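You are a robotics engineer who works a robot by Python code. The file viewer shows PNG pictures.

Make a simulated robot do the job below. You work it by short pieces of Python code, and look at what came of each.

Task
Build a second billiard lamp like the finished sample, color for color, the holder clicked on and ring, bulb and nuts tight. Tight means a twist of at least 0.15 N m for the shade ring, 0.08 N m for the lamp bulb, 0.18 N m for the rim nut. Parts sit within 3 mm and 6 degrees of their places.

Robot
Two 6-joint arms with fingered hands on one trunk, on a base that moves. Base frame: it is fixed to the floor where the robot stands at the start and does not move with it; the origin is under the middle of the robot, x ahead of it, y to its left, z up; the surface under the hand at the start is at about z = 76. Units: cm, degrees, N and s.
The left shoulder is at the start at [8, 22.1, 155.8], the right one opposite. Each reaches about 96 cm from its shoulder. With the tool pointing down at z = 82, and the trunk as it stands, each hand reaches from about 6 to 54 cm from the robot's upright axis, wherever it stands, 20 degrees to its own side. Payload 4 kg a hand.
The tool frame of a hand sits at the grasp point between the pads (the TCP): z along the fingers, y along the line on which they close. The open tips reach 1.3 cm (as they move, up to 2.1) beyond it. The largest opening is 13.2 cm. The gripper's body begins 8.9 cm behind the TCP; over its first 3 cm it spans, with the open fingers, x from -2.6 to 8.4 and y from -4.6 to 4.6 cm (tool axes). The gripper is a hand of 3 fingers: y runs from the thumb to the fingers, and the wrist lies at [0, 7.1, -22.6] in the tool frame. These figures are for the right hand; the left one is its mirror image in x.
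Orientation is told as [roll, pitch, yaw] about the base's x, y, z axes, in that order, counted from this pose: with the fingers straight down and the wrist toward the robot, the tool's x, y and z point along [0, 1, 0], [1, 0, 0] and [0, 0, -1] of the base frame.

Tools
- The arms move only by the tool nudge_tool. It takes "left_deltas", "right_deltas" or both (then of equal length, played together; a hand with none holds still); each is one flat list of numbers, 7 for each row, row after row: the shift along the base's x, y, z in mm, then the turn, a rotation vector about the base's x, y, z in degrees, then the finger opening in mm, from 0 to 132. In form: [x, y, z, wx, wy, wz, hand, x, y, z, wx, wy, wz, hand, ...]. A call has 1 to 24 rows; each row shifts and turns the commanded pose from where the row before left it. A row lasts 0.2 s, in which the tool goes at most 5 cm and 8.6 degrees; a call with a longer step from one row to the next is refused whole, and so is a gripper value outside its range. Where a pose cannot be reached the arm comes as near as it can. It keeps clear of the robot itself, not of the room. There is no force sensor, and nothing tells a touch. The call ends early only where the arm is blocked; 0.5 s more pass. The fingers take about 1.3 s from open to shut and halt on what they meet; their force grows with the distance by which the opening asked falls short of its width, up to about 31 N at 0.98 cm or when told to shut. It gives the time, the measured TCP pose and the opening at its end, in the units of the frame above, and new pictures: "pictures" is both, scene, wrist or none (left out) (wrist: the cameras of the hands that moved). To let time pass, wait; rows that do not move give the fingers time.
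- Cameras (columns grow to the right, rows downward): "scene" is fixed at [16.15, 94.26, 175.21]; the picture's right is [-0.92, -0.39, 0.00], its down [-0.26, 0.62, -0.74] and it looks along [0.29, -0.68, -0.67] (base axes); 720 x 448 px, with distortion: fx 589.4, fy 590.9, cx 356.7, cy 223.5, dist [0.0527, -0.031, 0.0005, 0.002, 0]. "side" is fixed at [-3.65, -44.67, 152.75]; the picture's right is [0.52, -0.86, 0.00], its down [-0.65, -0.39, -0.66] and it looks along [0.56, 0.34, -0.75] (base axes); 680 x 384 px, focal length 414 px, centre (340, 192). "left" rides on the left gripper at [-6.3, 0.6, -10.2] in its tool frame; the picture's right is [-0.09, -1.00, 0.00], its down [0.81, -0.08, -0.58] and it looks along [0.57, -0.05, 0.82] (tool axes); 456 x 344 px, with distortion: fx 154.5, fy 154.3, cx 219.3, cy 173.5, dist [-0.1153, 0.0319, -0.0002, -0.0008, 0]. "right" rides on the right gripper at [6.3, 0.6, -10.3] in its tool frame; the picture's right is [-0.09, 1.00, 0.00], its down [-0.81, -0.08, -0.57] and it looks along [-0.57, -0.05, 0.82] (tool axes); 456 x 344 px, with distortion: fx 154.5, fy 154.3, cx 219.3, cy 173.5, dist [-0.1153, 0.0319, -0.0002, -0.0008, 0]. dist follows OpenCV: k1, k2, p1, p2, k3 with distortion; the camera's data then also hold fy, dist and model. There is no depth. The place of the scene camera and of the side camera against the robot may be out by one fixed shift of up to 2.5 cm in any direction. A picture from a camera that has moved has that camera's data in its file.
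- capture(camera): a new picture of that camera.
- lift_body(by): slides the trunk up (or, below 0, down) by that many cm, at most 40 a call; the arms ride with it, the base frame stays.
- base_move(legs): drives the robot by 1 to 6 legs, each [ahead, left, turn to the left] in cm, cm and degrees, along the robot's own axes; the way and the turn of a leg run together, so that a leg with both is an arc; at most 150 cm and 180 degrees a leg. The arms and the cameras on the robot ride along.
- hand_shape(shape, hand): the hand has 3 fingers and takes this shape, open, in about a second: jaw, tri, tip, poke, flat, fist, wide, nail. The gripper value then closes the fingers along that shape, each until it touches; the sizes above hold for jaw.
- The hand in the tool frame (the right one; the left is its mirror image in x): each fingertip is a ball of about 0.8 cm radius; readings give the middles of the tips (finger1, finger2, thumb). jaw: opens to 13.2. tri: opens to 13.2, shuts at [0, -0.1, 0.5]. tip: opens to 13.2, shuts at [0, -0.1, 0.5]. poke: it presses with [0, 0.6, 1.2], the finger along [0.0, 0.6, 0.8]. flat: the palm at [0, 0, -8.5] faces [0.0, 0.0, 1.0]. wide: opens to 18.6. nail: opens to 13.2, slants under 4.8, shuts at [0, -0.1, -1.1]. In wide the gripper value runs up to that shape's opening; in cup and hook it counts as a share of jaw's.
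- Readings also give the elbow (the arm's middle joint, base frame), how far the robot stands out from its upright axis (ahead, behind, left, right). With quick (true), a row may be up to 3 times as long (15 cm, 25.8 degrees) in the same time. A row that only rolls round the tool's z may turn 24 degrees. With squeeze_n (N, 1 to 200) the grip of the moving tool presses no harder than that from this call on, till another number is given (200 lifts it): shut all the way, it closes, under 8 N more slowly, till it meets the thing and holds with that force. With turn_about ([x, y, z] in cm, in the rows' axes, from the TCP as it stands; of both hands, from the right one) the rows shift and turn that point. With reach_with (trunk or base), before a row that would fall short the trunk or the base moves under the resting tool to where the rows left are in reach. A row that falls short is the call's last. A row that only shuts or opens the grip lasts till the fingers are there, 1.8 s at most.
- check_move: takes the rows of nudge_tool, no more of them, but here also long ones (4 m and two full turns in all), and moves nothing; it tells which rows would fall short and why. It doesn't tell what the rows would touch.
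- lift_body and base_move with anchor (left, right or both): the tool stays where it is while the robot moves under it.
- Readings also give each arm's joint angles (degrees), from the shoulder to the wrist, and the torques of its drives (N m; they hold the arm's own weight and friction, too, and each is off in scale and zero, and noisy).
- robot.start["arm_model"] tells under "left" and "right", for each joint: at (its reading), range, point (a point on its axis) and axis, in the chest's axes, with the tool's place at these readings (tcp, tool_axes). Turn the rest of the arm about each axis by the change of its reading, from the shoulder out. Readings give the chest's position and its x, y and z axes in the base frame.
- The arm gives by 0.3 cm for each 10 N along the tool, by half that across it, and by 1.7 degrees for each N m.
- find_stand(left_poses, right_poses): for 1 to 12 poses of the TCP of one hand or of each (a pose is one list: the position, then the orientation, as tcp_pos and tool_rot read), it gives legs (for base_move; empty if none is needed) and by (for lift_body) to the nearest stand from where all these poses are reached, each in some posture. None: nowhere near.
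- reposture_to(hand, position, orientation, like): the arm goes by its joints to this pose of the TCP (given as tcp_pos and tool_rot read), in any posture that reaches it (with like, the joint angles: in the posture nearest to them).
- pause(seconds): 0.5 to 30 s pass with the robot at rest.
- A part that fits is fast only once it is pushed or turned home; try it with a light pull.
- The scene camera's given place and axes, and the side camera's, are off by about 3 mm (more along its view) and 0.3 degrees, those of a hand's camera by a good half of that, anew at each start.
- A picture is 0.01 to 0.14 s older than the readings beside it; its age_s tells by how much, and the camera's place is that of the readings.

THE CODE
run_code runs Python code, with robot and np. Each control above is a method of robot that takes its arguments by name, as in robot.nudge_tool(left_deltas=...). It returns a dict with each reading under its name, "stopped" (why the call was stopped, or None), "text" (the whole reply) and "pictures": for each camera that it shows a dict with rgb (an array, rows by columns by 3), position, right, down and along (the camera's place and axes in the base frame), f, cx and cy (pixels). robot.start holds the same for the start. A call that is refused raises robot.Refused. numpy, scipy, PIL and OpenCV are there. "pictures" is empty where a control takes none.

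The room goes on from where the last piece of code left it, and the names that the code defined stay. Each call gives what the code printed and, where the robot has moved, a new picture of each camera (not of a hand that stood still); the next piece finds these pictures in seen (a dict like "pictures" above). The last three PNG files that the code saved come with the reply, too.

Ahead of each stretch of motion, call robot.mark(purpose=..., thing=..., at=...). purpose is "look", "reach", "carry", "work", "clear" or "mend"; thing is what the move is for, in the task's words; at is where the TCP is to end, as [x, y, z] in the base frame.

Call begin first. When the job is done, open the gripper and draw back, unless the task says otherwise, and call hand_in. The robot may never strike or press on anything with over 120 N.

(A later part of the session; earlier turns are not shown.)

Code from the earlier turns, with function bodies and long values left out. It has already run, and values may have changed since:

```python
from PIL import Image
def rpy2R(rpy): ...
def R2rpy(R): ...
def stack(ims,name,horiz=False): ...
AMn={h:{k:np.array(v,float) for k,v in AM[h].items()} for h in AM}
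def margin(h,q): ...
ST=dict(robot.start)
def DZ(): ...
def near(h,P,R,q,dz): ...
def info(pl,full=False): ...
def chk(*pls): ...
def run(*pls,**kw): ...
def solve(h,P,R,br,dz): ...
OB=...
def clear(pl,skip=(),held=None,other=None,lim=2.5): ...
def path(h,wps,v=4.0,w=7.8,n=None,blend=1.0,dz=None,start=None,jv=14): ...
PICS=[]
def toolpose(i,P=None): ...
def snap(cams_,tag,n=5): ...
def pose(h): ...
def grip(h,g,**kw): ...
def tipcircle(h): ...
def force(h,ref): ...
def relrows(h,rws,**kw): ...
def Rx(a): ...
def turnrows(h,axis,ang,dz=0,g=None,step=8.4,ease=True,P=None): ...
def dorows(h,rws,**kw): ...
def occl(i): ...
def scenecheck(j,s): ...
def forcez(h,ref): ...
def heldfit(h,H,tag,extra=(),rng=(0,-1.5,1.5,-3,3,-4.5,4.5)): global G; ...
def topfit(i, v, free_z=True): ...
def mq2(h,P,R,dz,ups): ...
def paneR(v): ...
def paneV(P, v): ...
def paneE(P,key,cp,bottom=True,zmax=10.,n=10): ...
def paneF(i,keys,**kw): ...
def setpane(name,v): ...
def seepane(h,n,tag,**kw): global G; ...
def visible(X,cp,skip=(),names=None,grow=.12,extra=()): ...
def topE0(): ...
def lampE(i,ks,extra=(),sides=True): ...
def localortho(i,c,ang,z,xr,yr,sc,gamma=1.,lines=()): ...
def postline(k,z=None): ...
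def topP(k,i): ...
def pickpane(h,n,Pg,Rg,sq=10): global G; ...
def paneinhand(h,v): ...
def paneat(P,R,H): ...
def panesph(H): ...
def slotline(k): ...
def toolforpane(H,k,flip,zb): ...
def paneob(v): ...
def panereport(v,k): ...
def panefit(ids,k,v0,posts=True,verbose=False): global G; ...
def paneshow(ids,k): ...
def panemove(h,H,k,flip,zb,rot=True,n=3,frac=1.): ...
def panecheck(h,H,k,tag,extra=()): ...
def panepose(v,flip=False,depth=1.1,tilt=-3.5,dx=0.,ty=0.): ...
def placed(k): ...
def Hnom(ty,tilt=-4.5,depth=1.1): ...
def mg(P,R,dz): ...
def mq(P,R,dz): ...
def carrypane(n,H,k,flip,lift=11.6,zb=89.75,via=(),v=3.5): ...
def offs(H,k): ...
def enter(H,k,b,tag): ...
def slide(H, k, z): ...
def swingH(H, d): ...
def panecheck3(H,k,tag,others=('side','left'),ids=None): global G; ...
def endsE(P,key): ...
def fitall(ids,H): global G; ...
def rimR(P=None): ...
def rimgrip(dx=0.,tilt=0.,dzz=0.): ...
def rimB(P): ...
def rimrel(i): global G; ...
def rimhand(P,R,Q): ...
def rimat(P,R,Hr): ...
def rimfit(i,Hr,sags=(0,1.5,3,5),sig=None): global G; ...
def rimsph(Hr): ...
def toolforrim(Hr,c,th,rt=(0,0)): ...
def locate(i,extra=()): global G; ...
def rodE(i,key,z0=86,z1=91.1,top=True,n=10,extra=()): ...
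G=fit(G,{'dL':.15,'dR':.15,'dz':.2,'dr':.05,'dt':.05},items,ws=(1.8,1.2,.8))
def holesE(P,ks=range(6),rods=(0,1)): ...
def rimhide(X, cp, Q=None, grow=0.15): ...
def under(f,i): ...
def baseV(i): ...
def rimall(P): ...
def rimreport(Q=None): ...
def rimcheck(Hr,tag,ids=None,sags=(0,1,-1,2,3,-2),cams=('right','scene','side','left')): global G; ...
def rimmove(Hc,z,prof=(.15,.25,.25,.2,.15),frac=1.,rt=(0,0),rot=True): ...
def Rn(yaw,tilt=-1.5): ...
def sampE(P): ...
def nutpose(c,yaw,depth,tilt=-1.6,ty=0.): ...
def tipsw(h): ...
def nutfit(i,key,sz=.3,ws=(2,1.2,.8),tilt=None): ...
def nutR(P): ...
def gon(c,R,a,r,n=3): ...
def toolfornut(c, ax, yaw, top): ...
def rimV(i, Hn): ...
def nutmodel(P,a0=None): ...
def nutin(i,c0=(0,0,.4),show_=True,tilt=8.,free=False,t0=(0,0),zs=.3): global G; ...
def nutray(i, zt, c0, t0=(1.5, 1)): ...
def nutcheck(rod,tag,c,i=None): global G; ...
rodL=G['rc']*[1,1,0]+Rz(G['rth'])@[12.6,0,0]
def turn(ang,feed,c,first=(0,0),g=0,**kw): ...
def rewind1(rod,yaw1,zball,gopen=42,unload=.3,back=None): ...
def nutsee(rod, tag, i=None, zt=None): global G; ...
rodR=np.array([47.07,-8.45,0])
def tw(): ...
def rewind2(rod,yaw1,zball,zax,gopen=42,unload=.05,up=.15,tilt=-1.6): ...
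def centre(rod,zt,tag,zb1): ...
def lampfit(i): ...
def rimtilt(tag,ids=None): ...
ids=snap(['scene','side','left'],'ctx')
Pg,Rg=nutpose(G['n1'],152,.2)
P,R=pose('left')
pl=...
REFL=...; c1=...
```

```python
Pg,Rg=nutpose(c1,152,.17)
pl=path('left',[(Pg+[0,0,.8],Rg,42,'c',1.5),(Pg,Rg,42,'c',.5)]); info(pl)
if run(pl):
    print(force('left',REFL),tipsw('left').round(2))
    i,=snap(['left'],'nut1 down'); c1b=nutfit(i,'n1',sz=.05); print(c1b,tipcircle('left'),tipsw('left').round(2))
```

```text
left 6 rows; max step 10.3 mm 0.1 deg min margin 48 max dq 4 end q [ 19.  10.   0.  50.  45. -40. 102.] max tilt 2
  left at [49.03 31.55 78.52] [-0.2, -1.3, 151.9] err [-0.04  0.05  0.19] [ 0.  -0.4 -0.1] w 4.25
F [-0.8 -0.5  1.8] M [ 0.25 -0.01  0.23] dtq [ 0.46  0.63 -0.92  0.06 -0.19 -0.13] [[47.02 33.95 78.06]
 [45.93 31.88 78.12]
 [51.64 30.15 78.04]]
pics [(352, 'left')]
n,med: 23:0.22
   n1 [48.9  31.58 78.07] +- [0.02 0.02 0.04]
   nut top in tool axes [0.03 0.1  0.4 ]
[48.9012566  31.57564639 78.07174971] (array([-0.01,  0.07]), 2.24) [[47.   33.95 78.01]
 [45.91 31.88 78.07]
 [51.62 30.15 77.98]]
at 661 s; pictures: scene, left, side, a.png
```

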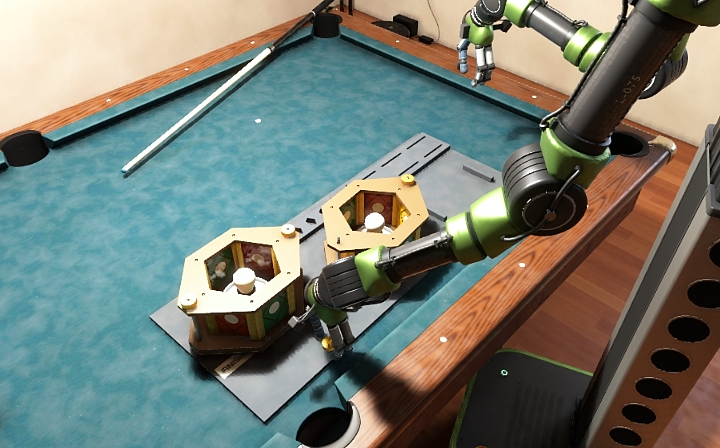

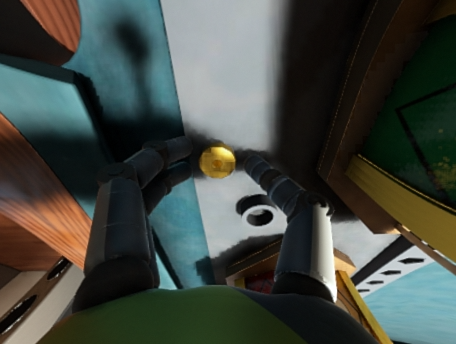

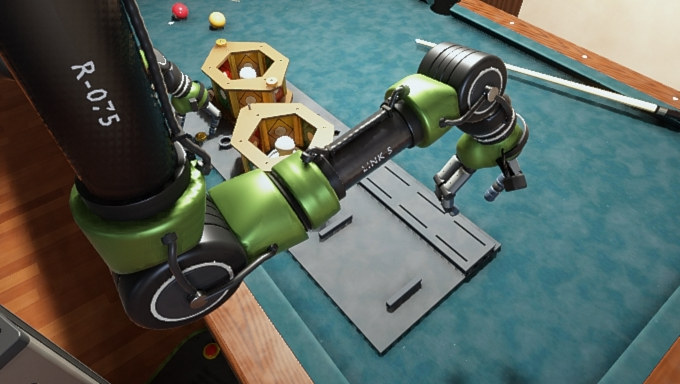

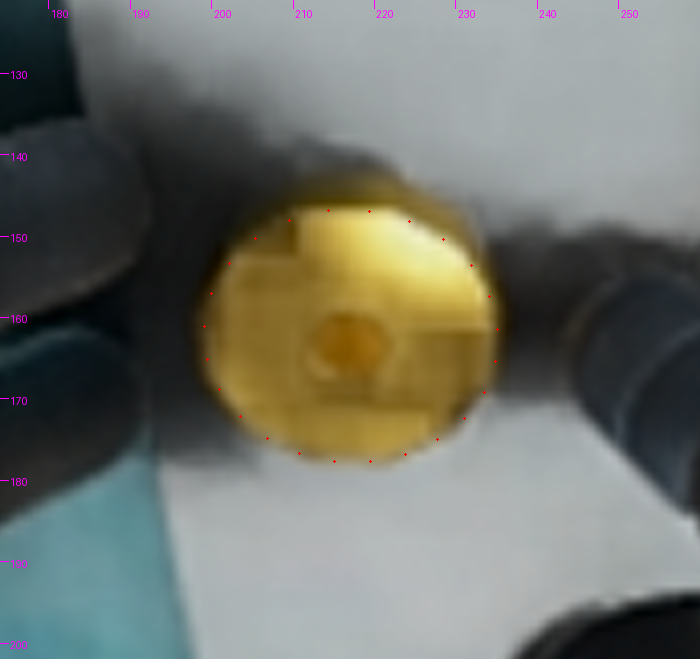

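```python
relrows('left',[[0,0,-2.2,0,0,0,42]]); print(force('left',REFL),tipsw('left').round(2))
fz=forcez('left',REFL)
if fz<12:
    grip('left',0,squeeze_n=9); print(force('left',REFL),tipsw('left').round(2),tipcircle('left'))
    i,=snap(['left'],'nut1 gripped'); P_,R_=toolpose(i); Hn=nutin(i,R_.T@(c1b-P_),t0=(1.5,0))
```

```text
F [ 1.  -0.2  3.8] M [0.07 0.04 0.16] dtq [ 0.24 -2.09 -1.77 -0.25 -0.3  -0.08] [[47.01 33.92 77.92]
 [45.92 31.84 77.98]
 [51.66 30.23 77.97]]
  left width 2.39 tips [[-1.26, 1.59, 0.54], [1.13, 1.66, 0.54], [-0.03, -2.04, 0.36]] tcp [49.0, 31.5, 78.19] [-0.2, -1.2, 152.0]
F [ 0.9 -0.2  4.5] M [-0.16 -0.27  0.09] dtq [-0.36 -2.03 -2.24 -0.65 -0.26 -0.04] [[48.18 33.37 77.69]
 [46.99 31.29 77.68]
 [50.81 30.57 77.79]] (array([-0.02, -0.01]), 1.23)
pics [(353, 'left')]
   nut in tool axes [-0.11  0.03  0.04] tilt [ 3.1 -0.2] phase 10 score 4.5 n 36
at 663 s; pictures: scene, left, side, a.png
```

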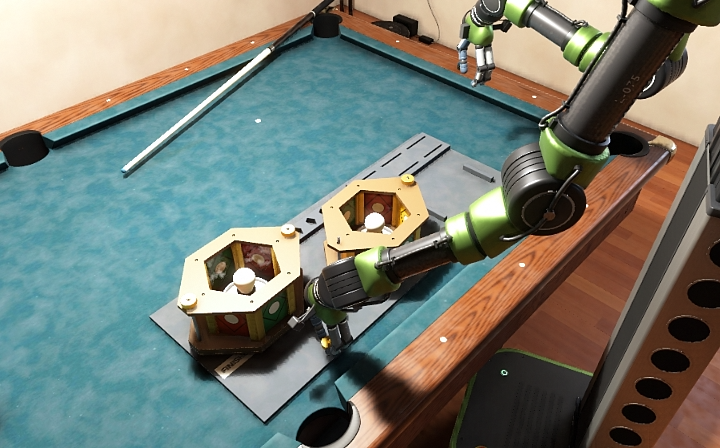

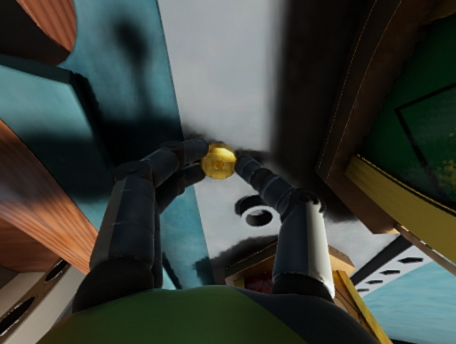

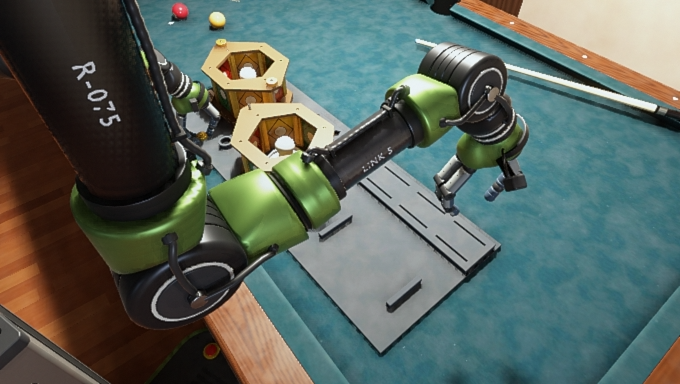

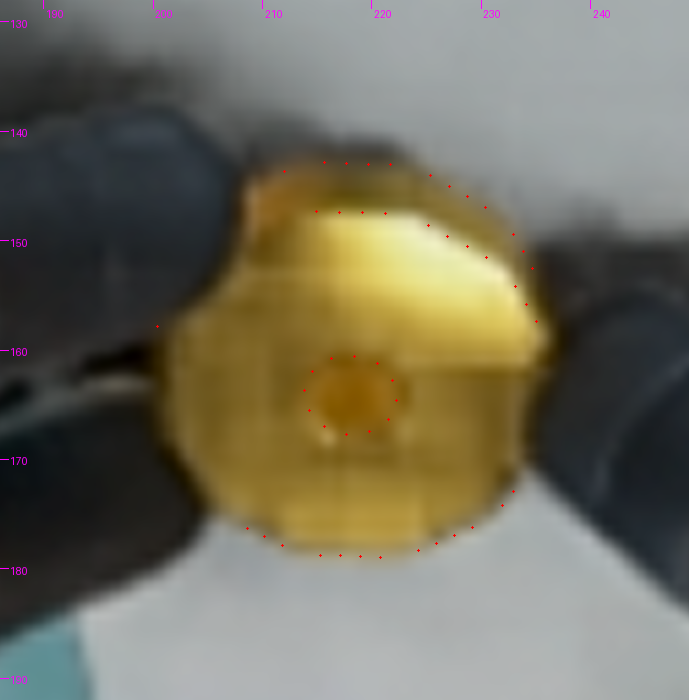

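```python
print(AMn['left']['range'])
for tilt in (-1.5,-2.5,-3.5):
    out=[]; q=None
    for yaw in range(180,-200,-20):
        Rt=Rn(yaw,tilt); Pt=np.r_[rodL[:2],91.15]-Rt@[0,.05,.45]
        q=solve('left',Pt,Rt,0,DZ()) if q is None else near('left',Pt,Rt,q,DZ())
        out.append((yaw,None if q is None else (round(float(margin('left',q)),1),q[4:].round(0).tolist())))
    print(tilt,out)
print(Hn[0],Hn[1][:,2],pose('left')[1].T@[0,0,1.])
```

```text
[[-107.  107.]
 [ -66.  124.]
 [   0.    0.]
 [   2.  147.]
 [-164.  164.]
 [-115.  115.]
 [-172.  172.]]
-1.5 [(180, (4.0, [-7.0, -47.0, -168.0])), (160, (-27.4, [12.0, -48.0, -199.0])), (140, (-54.9, [27.0, -56.0, -227.0])), (120, (-76.6, [36.0, -67.0, -249.0])), (100, (-94.7, [39.0, -79.0, -267.0])), (80, (-111.1, [38.0, -90.0, -283.0])), (60, (-127.5, [33.0, -100.0, -299.0])), (40, (-144.5, [26.0, -107.0, -316.0])), (20, (-162.4, [16.0, -112.0, -334.0])), (0, (-180.9, [5.0, -114.0, -353.0])), (-20, (-199.6, [-7.0, -114.0, -372.0])), (-40, (-218.0, [-19.0, -111.0, -390.0])), (-60, (-235.7, [-28.0, -106.0, -408.0])), (-80, (-252.5, [-35.0, -97.0, -424.0])), (-100, (-268.8, [-38.0, -87.0, -441.0])), (-120, (-285.5, [-38.0, -76.0, -457.0])), (-140, (-304.2, [-34.0, -64.0, -476.0])), (-160, (-327.2, [-24.0, -53.0, -499.0])), (-180, (-356.0, [-7.0, -47.0, -528.0]))]
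-2.5 [(180, (3.7, [-7.0, -48.0, -168.0])), (160, (-26.9, [11.0, -49.0, -199.0])), (140, (-54.0, [26.0, -56.0, -226.0])), (120, (-75.7, [34.0, -67.0, -248.0])), (100, (-93.9, [38.0, -79.0, -266.0])), (80, (-110.6, [37.0, -90.0, -283.0])), (60, (-127.1, [33.0, -99.0, -299.0])), (40, (-144.2, [25.0, -107.0, -316.0])), (20, (-162.2, [16.0, -112.0, -334.0])), (0, (-180.8, [4.0, -114.0, -353.0])), (-20, (-199.7, [-7.0, -114.0, -372.0])), (-40, (-218.2, [-18.0, -111.0, -390.0])), (-60, (-236.0, [-27.0, -105.0, -408.0])), (-80, (-252.9, [-34.0, -97.0, -425.0])), (-100, (-269.4, [-37.0, -87.0, -441.0])), (-120, (-286.2, [-37.0, -76.0, -458.0])), (-140, (-305.1, [-33.0, -64.0, -477.0])), (-160, (-328.0, [-23.0, -54.0, -500.0])), (-180, (-356.3, [-7.0, -48.0, -528.0]))]
-3.5 [(180, (3.4, [-7.0, -49.0, -169.0])), (160, (-26.5, [11.0, -50.0, -198.0])), (140, (-53.1, [25.0, -57.0, -225.0])), (120, (-74.9, [33.0, -67.0, -247.0])), (100, (-93.2, [37.0, -78.0, -265.0])), (80, (-110.0, [36.0, -89.0, -282.0])), (60, (-126.6, [32.0, -99.0, -299.0])), (40, (-143.8, [25.0, -106.0, -316.0])), (20, (-161.9, [15.0, -111.0, -334.0])), (0, (-180.8, [4.0, -114.0, -353.0])), (-20, (-199.8, [-7.0, -114.0, -372.0])), (-40, (-218.5, [-18.0, -110.0, -390.0])), (-60, (-236.4, [-27.0, -105.0, -408.0])), (-80, (-253.4, [-33.0, -97.0, -425.0])), (-100, (-269.9, [-36.0, -87.0, -442.0])), (-120, (-287.0, [-36.0, -76.0, -459.0])), (-140, (-306.0, [-32.0, -65.0, -478.0])), (-160, (-328.8, [-22.0, -55.0, -501.0])), (-180, (-356.6, [-7.0, -49.0, -529.0]))]
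[-0.11311597  0.03311261  0.04360362] [-0.00271389 -0.0541123   0.99853117] [-0.00312203  0.02026756 -0.99978972]
at 663 s; pictures: none, as the robot has not moved
```

```python
P,R=pose('left'); axN=R.T@[0,0,1.]; cN=R.T@(c1b-P); cN=np.r_[-.06,.05,cN[2]]; print('cN',cN.round(2))
OB.pop('nut1',None)
Ph,Rh=toolfornut(cN,axN,160,np.r_[rodL[:2],91.43+1.25+.6])
pl=path('left',[(P+[0,0,1.6],R,0,'c',.8),(P+[0,-.5,9],R,0,'c',3),(np.r_[50,27,Ph[2]+1.6],rpy2R([0,0,155])@Rx(-1.2),0,'c',3.2),(Ph+[-.5,2.5,1.4],Rh,0,'c',3),(Ph,Rh,0,'c',1.3)])
info(pl,True); clear(pl,lim=4); chk(pl)
```

```text
cN [-0.06  0.05  0.17]
left 15 rows; max step 30.3 mm 1.5 deg min margin 11 max dq 8 end q [ -6.   2.   0.  86.  11. -51. 161.] max tilt 1
   [49.  31.5 78.2] [ -0.  -1. 152.] 0 [ 20.   9.   0.  49.  46. -40. 101.]
   [49.  31.5 78.4] [ -0.  -1. 152.] 0 [ 20.   9.   0.  50.  45. -40. 102.]
   [49.  31.5 79. ] [ -0.  -1. 152.] 0 [ 20.   8.   0.  52.  44. -41. 103.]
   [49.  31.4 80.2] [ -0.  -1. 152.] 0 [ 20.   7.   0.  57.  42. -43. 106.]
   [49.  31.3 82.5] [ -0.  -1. 152.] 0 [ 19.   4.   0.  64.  39. -47. 111.]
   [49.  31.  85.4] [ -0.  -1. 152.] 0 [ 19.   2.   0.  72.  36. -51. 116.]
   [49.2 30.3 88.2] [ -0.  -1. 152.] 0 [ 18.   0.   0.  79.  33. -55. 121.]
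   [49.5 29.1 90.9] [ -0.  -1. 153.] 0 [ 16.  -1.   0.  85.  30. -58. 127.]
   [49.9 27.6 93.5] [ -0.  -1. 154.] 0 [ 13.  -2.   0.  91.  27. -60. 134.]
   [50.5 25.6 94.8] [ -0.  -1. 156.] 0 [ 10.  -2.   0.  93.  24. -60. 140.]
   [51.4 23.  95. ] [ -0.  -1. 157.] 0 [  5.  -1.   0.  92.  20. -58. 146.]
   [52.4 20.3 94.9] [ -0.  -1. 159.] 0 [  1.   0.   0.  91.  16. -55. 153.]
   [53.  18.3 94.6] [ -0.  -1. 160.] 0 [ -2.   1.   0.  89.  14. -54. 158.]
   [53.3 17.  94. ] [ -0.  -1. 160.] 0 [ -4.   2.   0.  88.  12. -52. 160.]
   [53.5 16.2 93.6] [ -0.  -1. 160.] 0 [ -5.   2.   0.  86.  12. -51. 161.]
   [53.5 15.9 93.4] [ -0.  -1. 160.] 0 [ -6.   2.   0.  86.  11. -51. 161.]
  clear left {'sample': (2.9, 'finger', 5), 'bulb': (3.7, 'finger', 0), 'tray': (0.1, 'finger', 0), 'rodL': (0.8, 'finger', 15), 'rim2': (2.2, 'finger', 15), 's1pin': (2.8, 'finger', 15), 's1': (3.4, 'finger', 15), 'w1': (3.7, 'finger', 15), 'w0': (4.0, 'finger', 15)}
every row is in reach
left fingertips at the last pose, as now bent (base frame): [[52.3, 17.6, 92.9], [51.4, 15.4, 92.9], [55.4, 15.3, 93.0]]
at 663 s; pictures: scene, side
```

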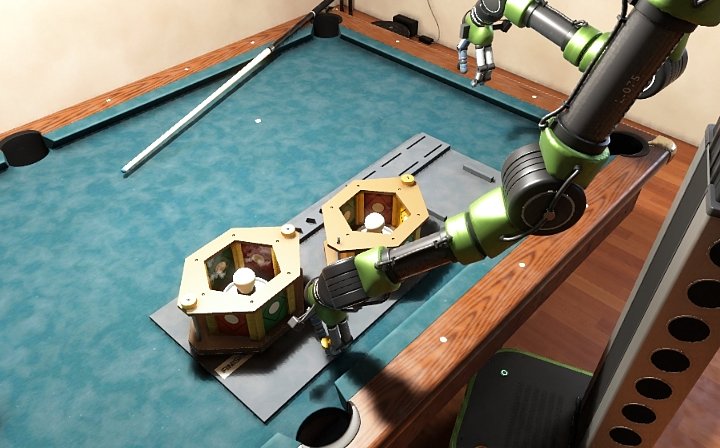

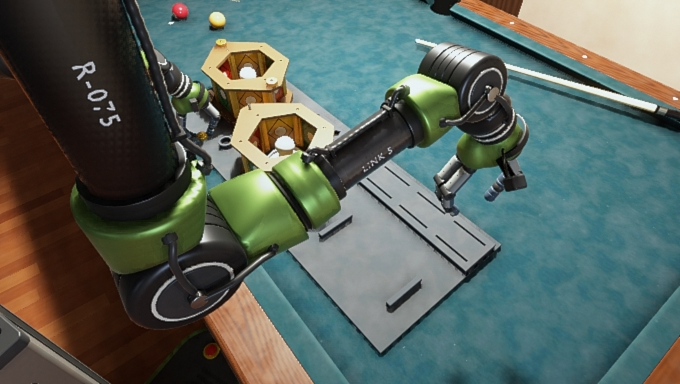

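```python
robot.mark(purpose='carry',thing='rim nut',at=[float(x) for x in (Ph-[0,0,1.8]).round(1)])
if run(pl):
    REFL=dict(ST); print(ST['left_fingertips'])
    i,=snap(['left'],'nut1 over rodL'); Hn=nutin(i,cN,t0=(1.3,0))
    cN2,top=nutcheck(np.r_[rodL[:2],91.43],'x',cN,i=i)
```

```text
left at [53.52 16.04 93.36] [-0.1, -1.8, 160.1] err [-0.01  0.14 -0.08] [0.1 0.6 0.1] w 2.21
[[-1.26, 1.59, 0.54], [1.13, 1.66, 0.54], [-0.03, -2.04, 0.36]]
pics [(354, 'left')]
   nut in tool axes [-0.05 -0.    0.17] tilt [ 1.2 -0.6] phase 17 score 7.5 n 45
   nut in tool axes [-0.05 -0.    0.17] tilt [ 1.3 -0.6] phase 17 score 7.5 n 45
   e [-0.04 -0.12  0.1  -0.09  0.02  0.01] nut top - rod [-0.06 -0.04  1.87] above rim 3.38 tips (array([-0.02, -0.01]), 1.23)
at 667 s; pictures: scene, left, side, a.png
```

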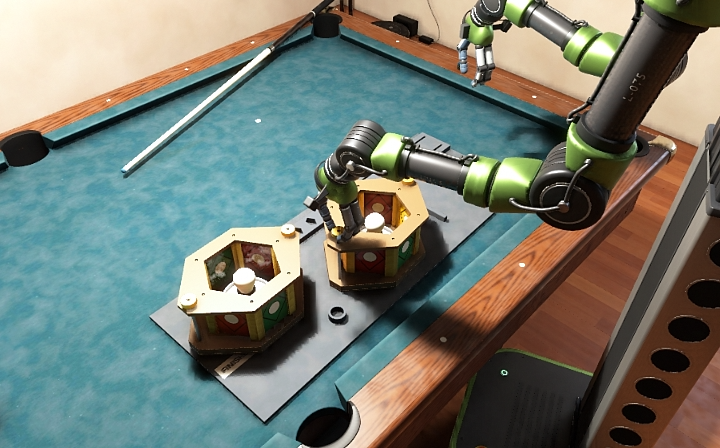

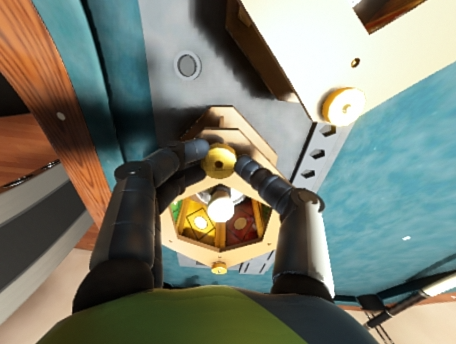

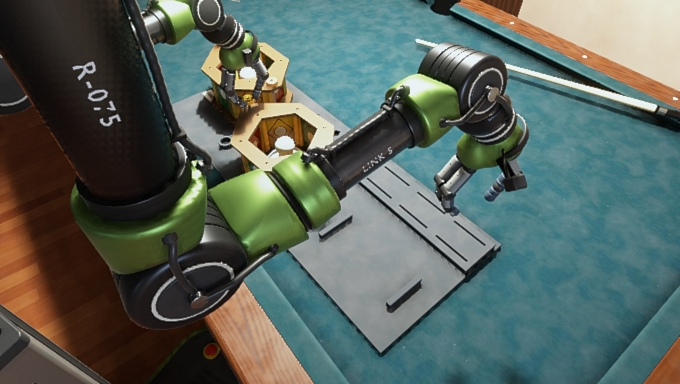

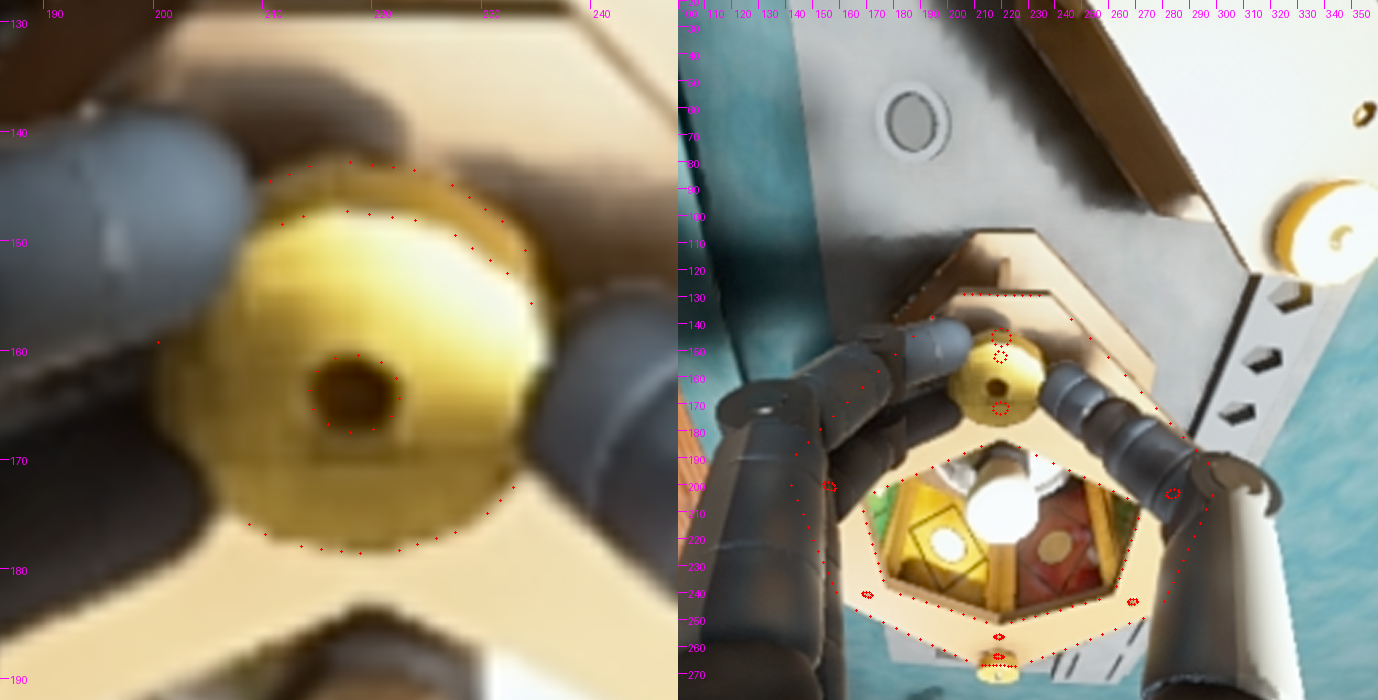

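```python
rodL=np.array([53.48,15.95,0.])
relrows('left',[[.1,0,-3,0,0,0,0],[.1,0,-4,0,0,0,0],[0,0,-3,0,0,0,0],[0,0,-2,0,0,0,0]]); print(ST['left_tcp_pos'],ST['left_tool_rot'],force('left',REFL),ST['left_fingertips'])
cN2,top=nutcheck(np.r_[rodL[:2],91.43],'nut1 on rod',cN2)
```

```text
[53.33, 15.91, 92.17] [0.0, -1.8, 160.1] F [-0.9 -0.6 -0.7] M [ 0.01 -0.15  0.05] dtq [ 0.35  1.21  0.09 -0.11  0.04 -0.08] [[-1.26, 1.59, 0.54], [1.13, 1.66, 0.54], [-0.03, -2.04, 0.36]]
pics [(355, 'left')]
   nut in tool axes [-0.05  0.    0.17] tilt [ 1.7 -0.5] phase 17 score 6.2 n 41
   e [ 0.04 -0.03  0.06 -0.09  0.01  0.05] nut top - rod [-0.04  0.04  0.61] above rim 2.12 tips (array([-0.02, -0.01]), 1.23)
at 668 s; pictures: scene, left, side, a.png
```

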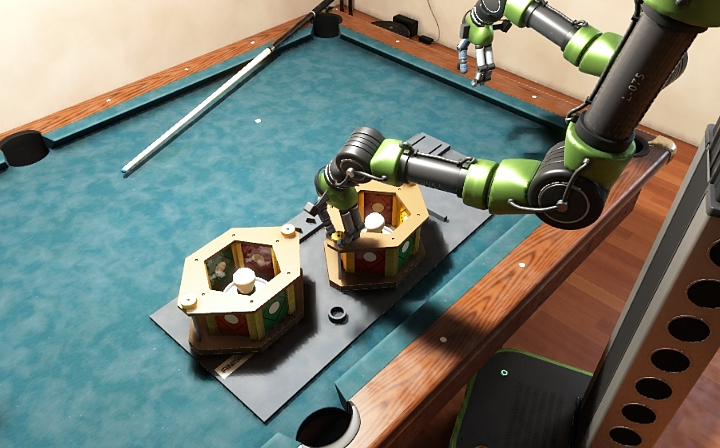

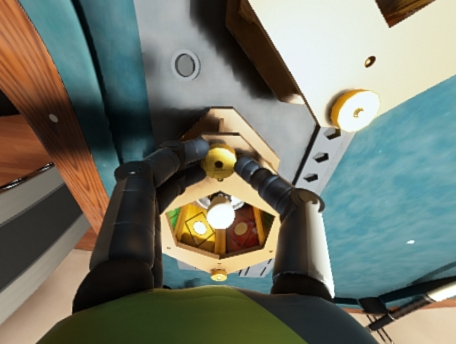

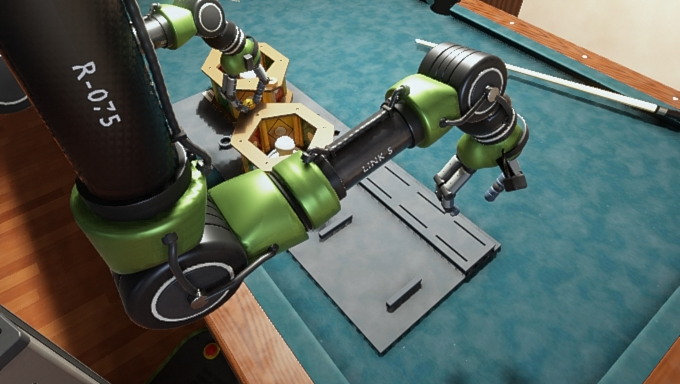

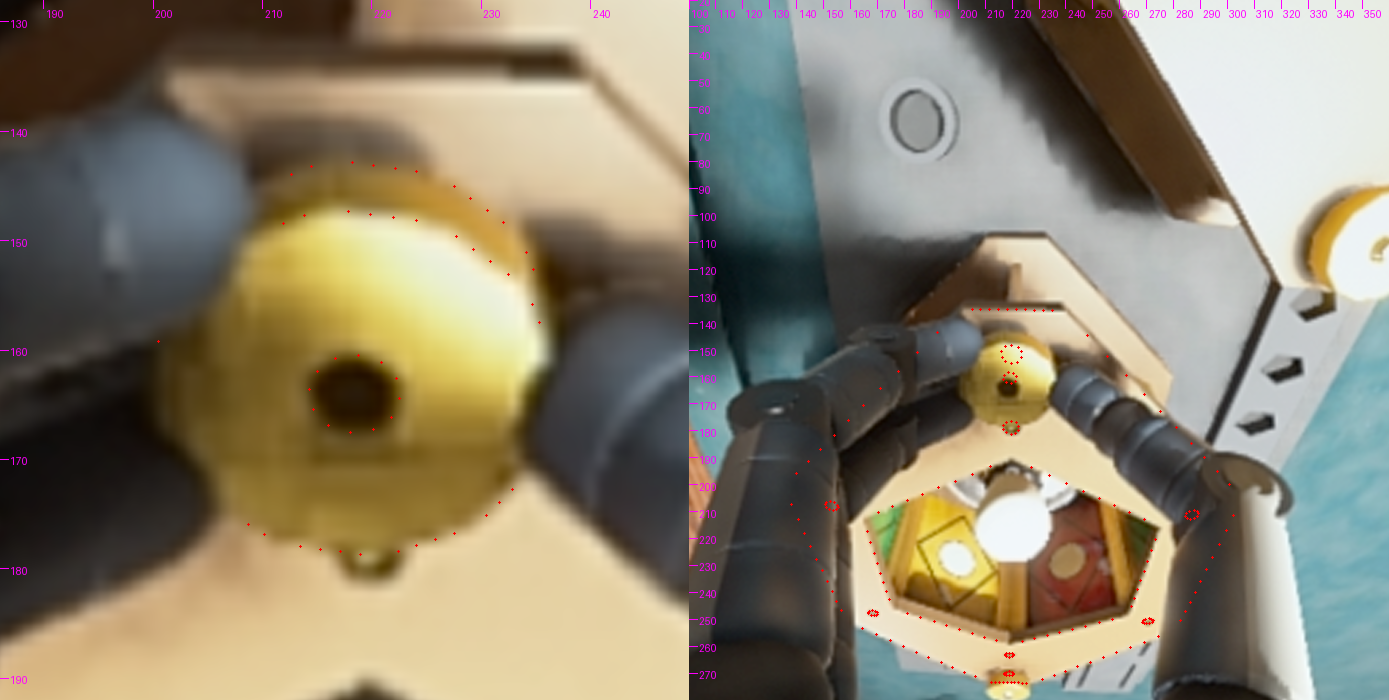

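```python
relrows('left',[[.2,-.2,-2.2,0,0,0,0],[0,0,-2.2,0,0,0,0],[0,0,-1.6,0,0,0,0]]); print(ST['left_tcp_pos'],ST['left_tool_rot'],force('left',REFL),ST['left_fingertips'])
cN2,top=nutcheck(np.r_[rodL[:2],91.43],'nut1 on rod',cN2); print(tipsw('left').round(2))
P,R=pose('left')
for ang in (-335,):
    rws=turnrows('left',P+R@cN2,ang,dz=-.1,g=0)
    for k in (24,):
        big=[]; 
        for j in range(0,len(rws),2): big.append(list(np.sum(np.array(rws[j:j+2])[:,:6],axis=0))+[0])
        print(robot.check_move(left_deltas=[float(x) for r_ in big for x in r_])['text'])
```

```text
[53.4, 15.96, 91.61] [-0.1, -1.8, 160.1] F [-1.8  0.7  5.9] M [ 0.13 -0.13  0.06] dtq [ 0.04 -1.15 -2.16  0.2  -0.11  0.05] [[-1.26, 1.59, 0.54], [1.22, 1.61, 0.51], [0.01, -2.12, 0.45]]
pics [(356, 'left')]
   nut in tool axes [-0.04 -0.03  0.16] tilt [ 1.9 -0. ] phase 18 score 6.1 n 40
   e [ 0.01 -0.1   0.11 -0.11  0.01  0.06] nut top - rod [ 0.01 -0.02  0.2 ] above rim 1.70 tips (array([-0.01, -0.05]), 1.27)
[[52.37 17.63 91.3 ]
 [51.51 15.3  91.33]
 [55.43 15.17 91.28]]
every row is in reach
left fingertips at the last pose, as now bent (base frame): [[51.8, 17.0, 91.0], [52.0, 14.6, 91.0], [55.6, 16.1, 91.0]]
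at 669 s; pictures: scene, left, side, a.png
```

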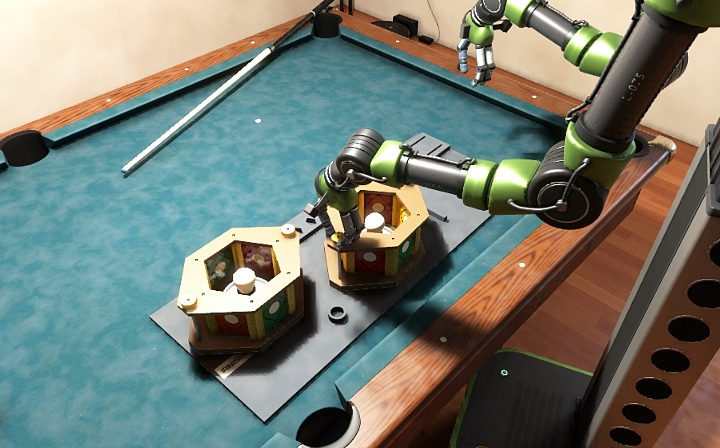

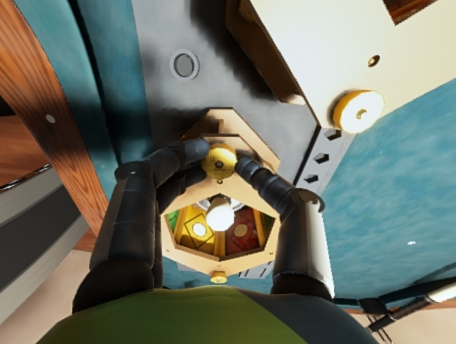

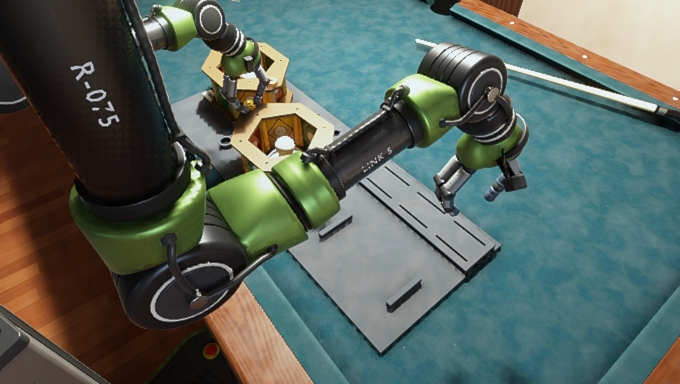

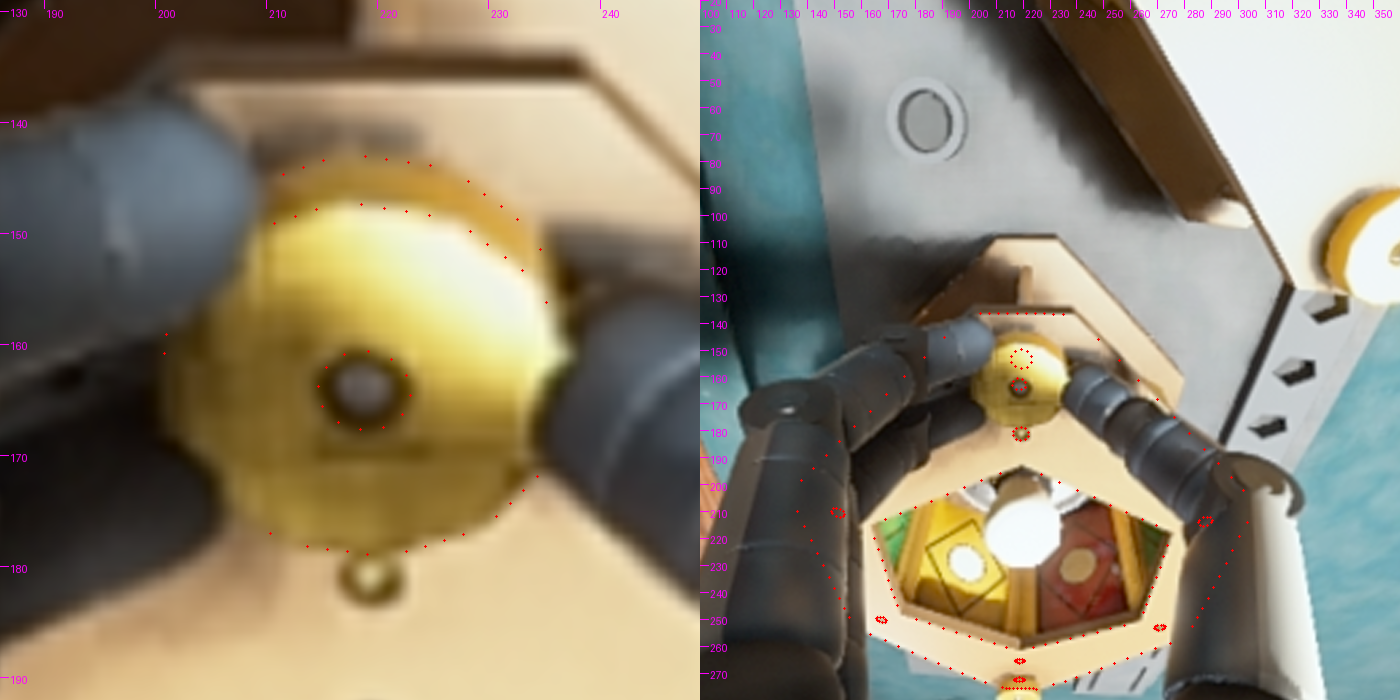

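```python
robot.mark(purpose='work',thing='rim nut',at=[float(rodL[0].round(1)),float(rodL[1].round(1)),91.5])
TURNED=0
ok=turn(-335,-.03,cN2); TURNED+=335
c,z=nutsee(rodL,'nutL s1',zt=91.5); print(force('left',REFL))
```

```text
True [53.44 15.87 91.68] [0.0, -1.5, -175.2] 2.21 twist(cw+) 0.20 +-0.08  Fx 3.0 Mx -0.06 [-9.8, 3.0, 0.0, 81.8, -12.4, -47.8, -160.0]
pics [(357, 'left')]
   nut in tool axes [-0.08  0.02  0.16] tilt [ 1.1 -0.8] phase 18 score 2.1 n 29
   top z 91.51 (1.59 over rim), off axis 0.02, rod stands out 0.32, phase in room 17, axis in tool [-0.07 -0.    0.16] balls z [91.35 91.23 91.17]
F [-0.7  0.5  1.7] M [0.11 0.12 0.04] dtq [-0.04 -0.61 -0.08  0.23  0.25  0.09]
at 678 s; pictures: scene, left, side, a.png
```

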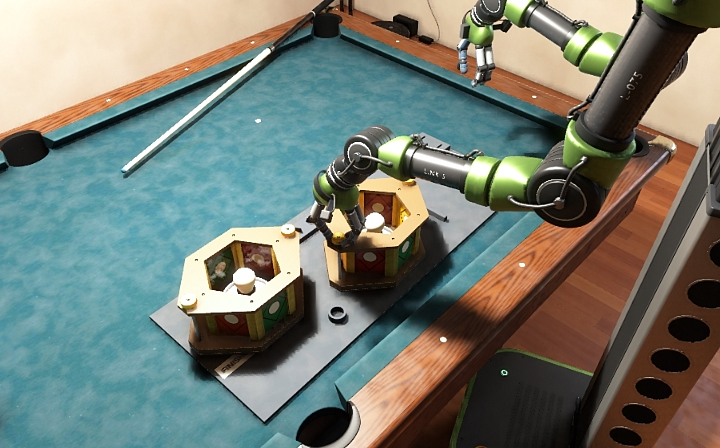

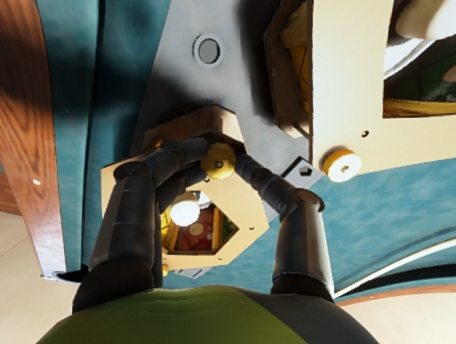

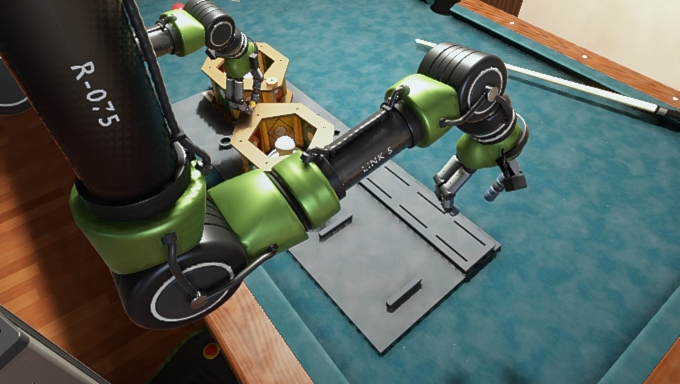

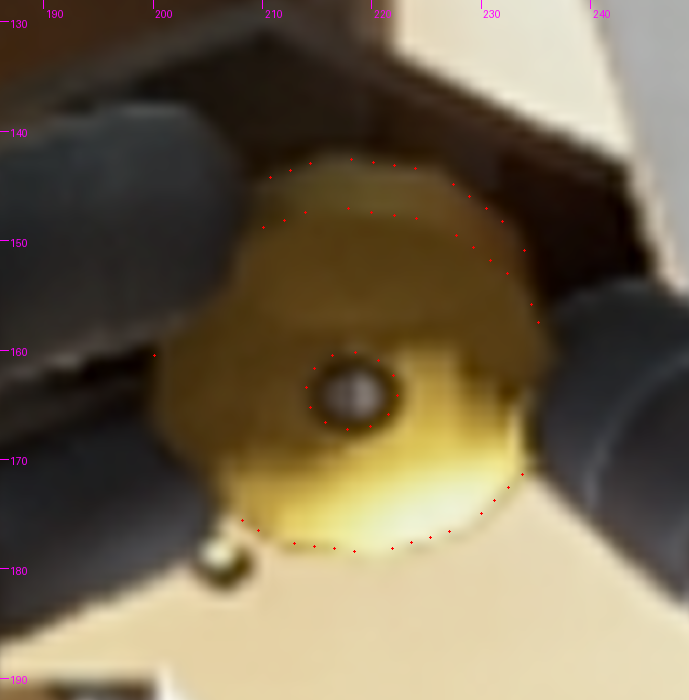

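```python
zax=-Rn(-8,-3)[:,2]
rws=rewind2(rodL,160,91.25,zax)
print(np.round(rws,1) if rws else None)
```

```text
back 335 last row [ 0.6  0.  -1.3  1.   4.5 -0.  42. ] every row is in reach
[[ 0.   0.   0.5  0.   0.   0.  42. ]
 [-0.1  0.5  1.5 -0.2 -4.5  0.  42. ]
 [ 0.   0.   0.  -0.5  0.1 10.5 42. ]
 [ 0.   0.   0.  -1.1  0.2 20.9 42. ]
 [ 0.   0.   0.  -1.1  0.2 20.9 42. ]
 [ 0.   0.   0.  -1.1  0.2 20.9 42. ]
 [ 0.   0.   0.  -1.1  0.2 20.9 42. ]
 [ 0.   0.   0.  -1.1  0.2 20.9 42. ]
 [ 0.   0.   0.  -1.1  0.2 20.9 42. ]
 [ 0.   0.   0.  -1.1  0.2 20.9 42. ]
 [ 0.   0.   0.  -1.1  0.2 20.9 42. ]
 [ 0.   0.   0.  -1.1  0.2 20.9 42. ]
 [ 0.   0.   0.  -1.1  0.2 20.9 42. ]
 [ 0.   0.   0.  -1.1  0.2 20.9 42. ]
 [ 0.   0.   0.  -1.1  0.2 20.9 42. ]
 [ 0.   0.   0.  -1.1  0.2 20.9 42. ]
 [ 0.   0.   0.  -1.1  0.2 20.9 42. ]
 [ 0.   0.   0.  -1.1  0.2 20.9 42. ]
 [ 0.   0.   0.  -0.5  0.1 10.5 42. ]
 [ 0.6  0.  -1.3  1.   4.5 -0.  42. ]]
at 678 s; pictures: scene, side
```

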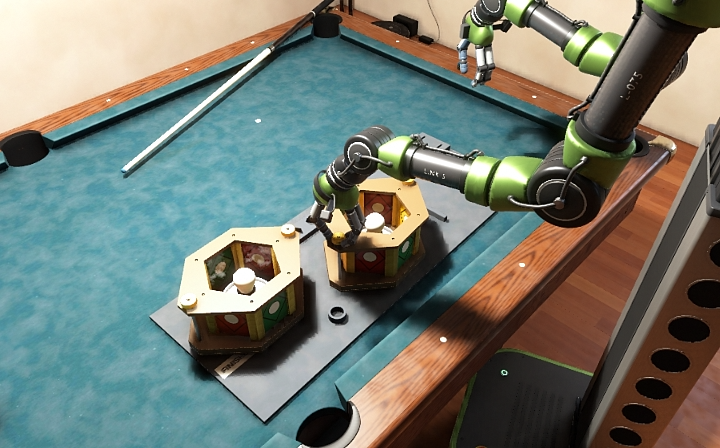

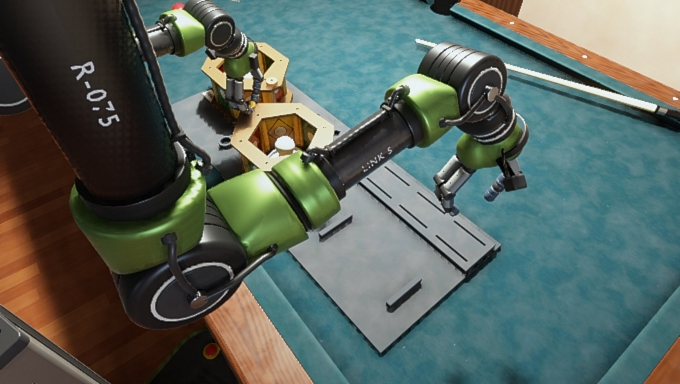

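```python
zax=-Rn(-8,-2.0)[:,2]
rws=rewind2(rodL,160,91.22,zax,tilt=-1.8)
if rws and dorows('left',rws):
    print(ST['left_tcp_pos'],ST['left_tool_rot'],ST['left_width'],force('left',REFL))
    c,z=nutsee(rodL,'nutL r1',zt=91.5); print(tipcircle('left'))
```

```text
back 335 last row [ 0.6  0.  -1.6  0.9  3.7 -0.  42. ] every row is in reach
[53.6, 15.79, 91.54] [-0.1, -2.0, 159.9] 4.24 F [ 0.  -0.7  0.3] M [-0.06 -0.06 -0.07] dtq [ 0.23 -0.06 -0.31 -0.23 -0.09 -0.02]
pics [(358, 'left')]
   nut in tool axes [-0.06  0.08  0.07] tilt [ 1.7 -0.7] phase 21 score 8.0 n 57
   top z 91.59 (1.66 over rim), off axis 0.04, rod stands out 0.09, phase in room 19, axis in tool [-0.06  0.12  0.07] balls z [91.24 91.22 91.2 ]
(array([0.06, 0.08]), 2.31)
at 684 s; pictures: scene, left, side, a.png
```

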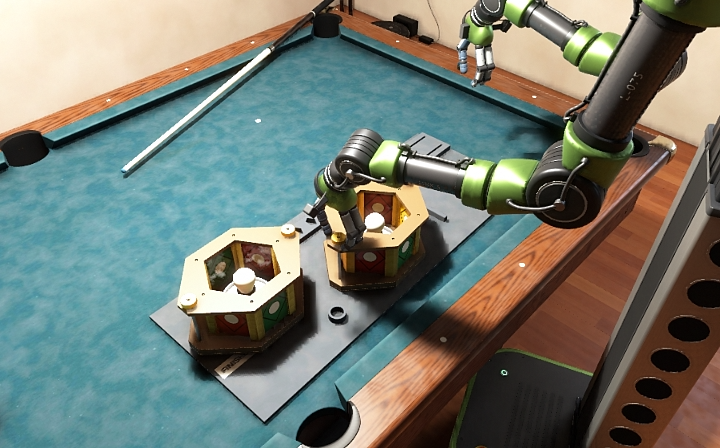

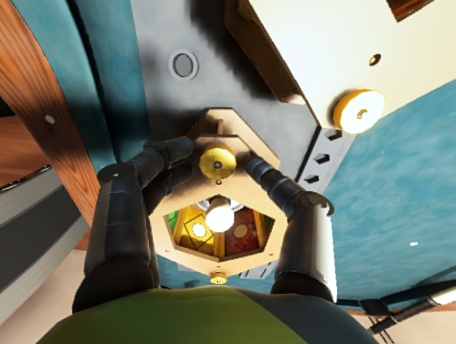

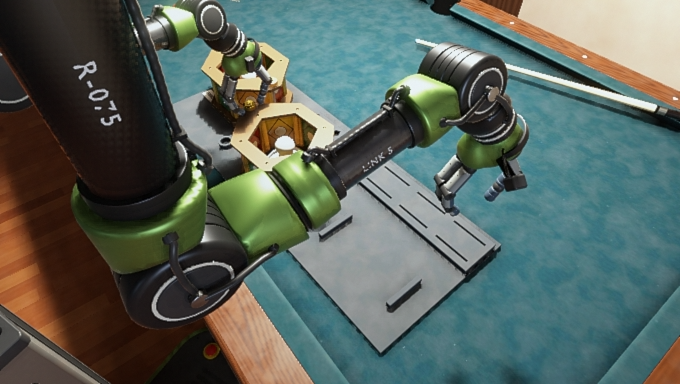

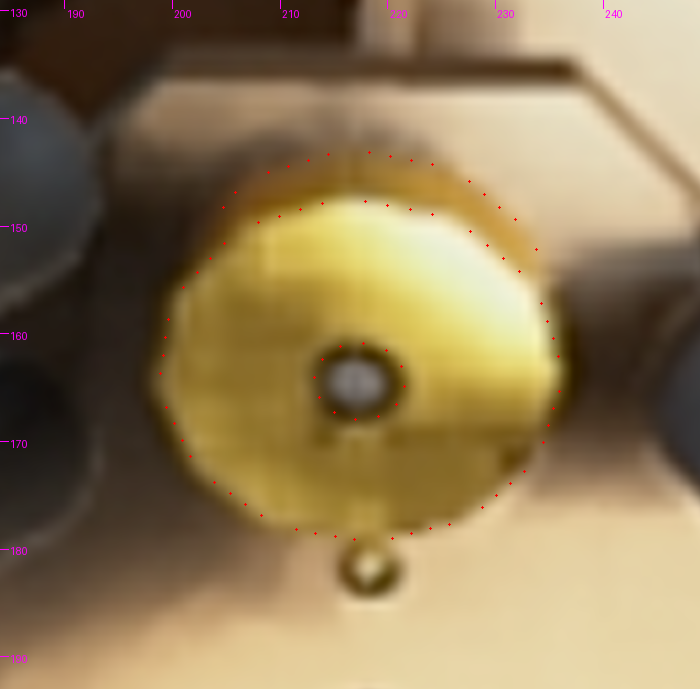

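```python
def stroke(ang,feed,zt,tag,sq=9):
    global TURNED
    grip('left',0,squeeze_n=sq)
    c,z=nutsee(rodL,tag+' grip',zt=zt)
    ok=turn(-ang,feed,c); TURNED+=ang
    c,z=nutsee(rodL,tag,zt=zt+feed); print('   turned',TURNED,force('left',REFL)); return ok,c,z
ok,c,z=stroke(335,-.12,91.55,'nutL s2')
im1=Image.open('a.png').copy()
if ok and abs(ST['left_tool_rot'][2]+175)<4:
    rws=rewind2(rodL,160,91.18,zax,tilt=-1.8)
    if rws and dorows('left',rws):
        print(ST['left_tcp_pos'],ST['left_tool_rot'],ST['left_width'],force('left',REFL))
        c,z=nutsee(rodL,'nutL r2',zt=91.45); print(tipcircle('left'))
        stack([im1,Image.open('a.png').copy()],'a.png',True)
```

```text
left width 2.34 tips [[-1.15, 1.92, 0.56], [1.28, 1.72, 0.52], [-0.01, -2.02, 0.39]] tcp [53.58, 15.91, 91.52] [-0.1, -2.0, 159.9]
pics [(359, 'left')]
   nut in tool axes [-0.1   0.08 -0.02] tilt [ 1.5 -0.6] phase 20 score 6.3 n 45
   top z 91.56 (1.63 over rim), off axis 0.01, rod stands out -0.01, phase in room 19, axis in tool [-0.05  0.09  0.06] balls z [91.12 91.15 91.15]
True [53.68 15.95 91.61] [-0.4, -1.7, -175.3] 2.13 twist(cw+) -0.14 +-0.08  Fx -3.0 Mx -0.05 [-9.8, 3.3, 0.0, 81.6, -12.3, -48.2, -160.5]
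pics [(360, 'left')]
   nut in tool axes [-0.03  0.06  0.16] tilt [1.9 0.4] phase 14 score 2.2 n 25
   top z 91.55 (1.62 over rim), off axis 0.06, rod stands out 0.20, phase in room 20, axis in tool [-0.07  0.12  0.09] balls z [91.18 91.17 91.19]
   turned 670 F [ 0.7 -2.9 -0.6] M [-0.28  0.14 -0.27] dtq [ 0.88 -0.67  0.   -1.04 -0.26 -0.2 ]
back 335 last row [ 0.2 -0.1 -1.6  0.9  3.7  0.  42. ] every row is in reach
[53.53, 16.01, 91.56] [0.2, -1.8, 160.5] 4.18 F [-0.2 -0.2  0.7] M [-0.14 -0.11 -0.09] dtq [-0.12  0.07 -0.5  -0.23 -0.12  0.  ]
pics [(361, 'left')]
   nut in tool axes [-0.   -0.09  0.1 ] tilt [ 1.7 -0.9] phase 19 score 8.9 n 65
   top z 91.48 (1.55 over rim), off axis 0.05, rod stands out 0.16, phase in room 22, axis in tool [ 0.03 -0.04  0.15] balls z [91.14 91.24 91.12]
(array([-0.04,  0.07]), 2.24)
at 701 s; pictures: scene, side, a.png
```

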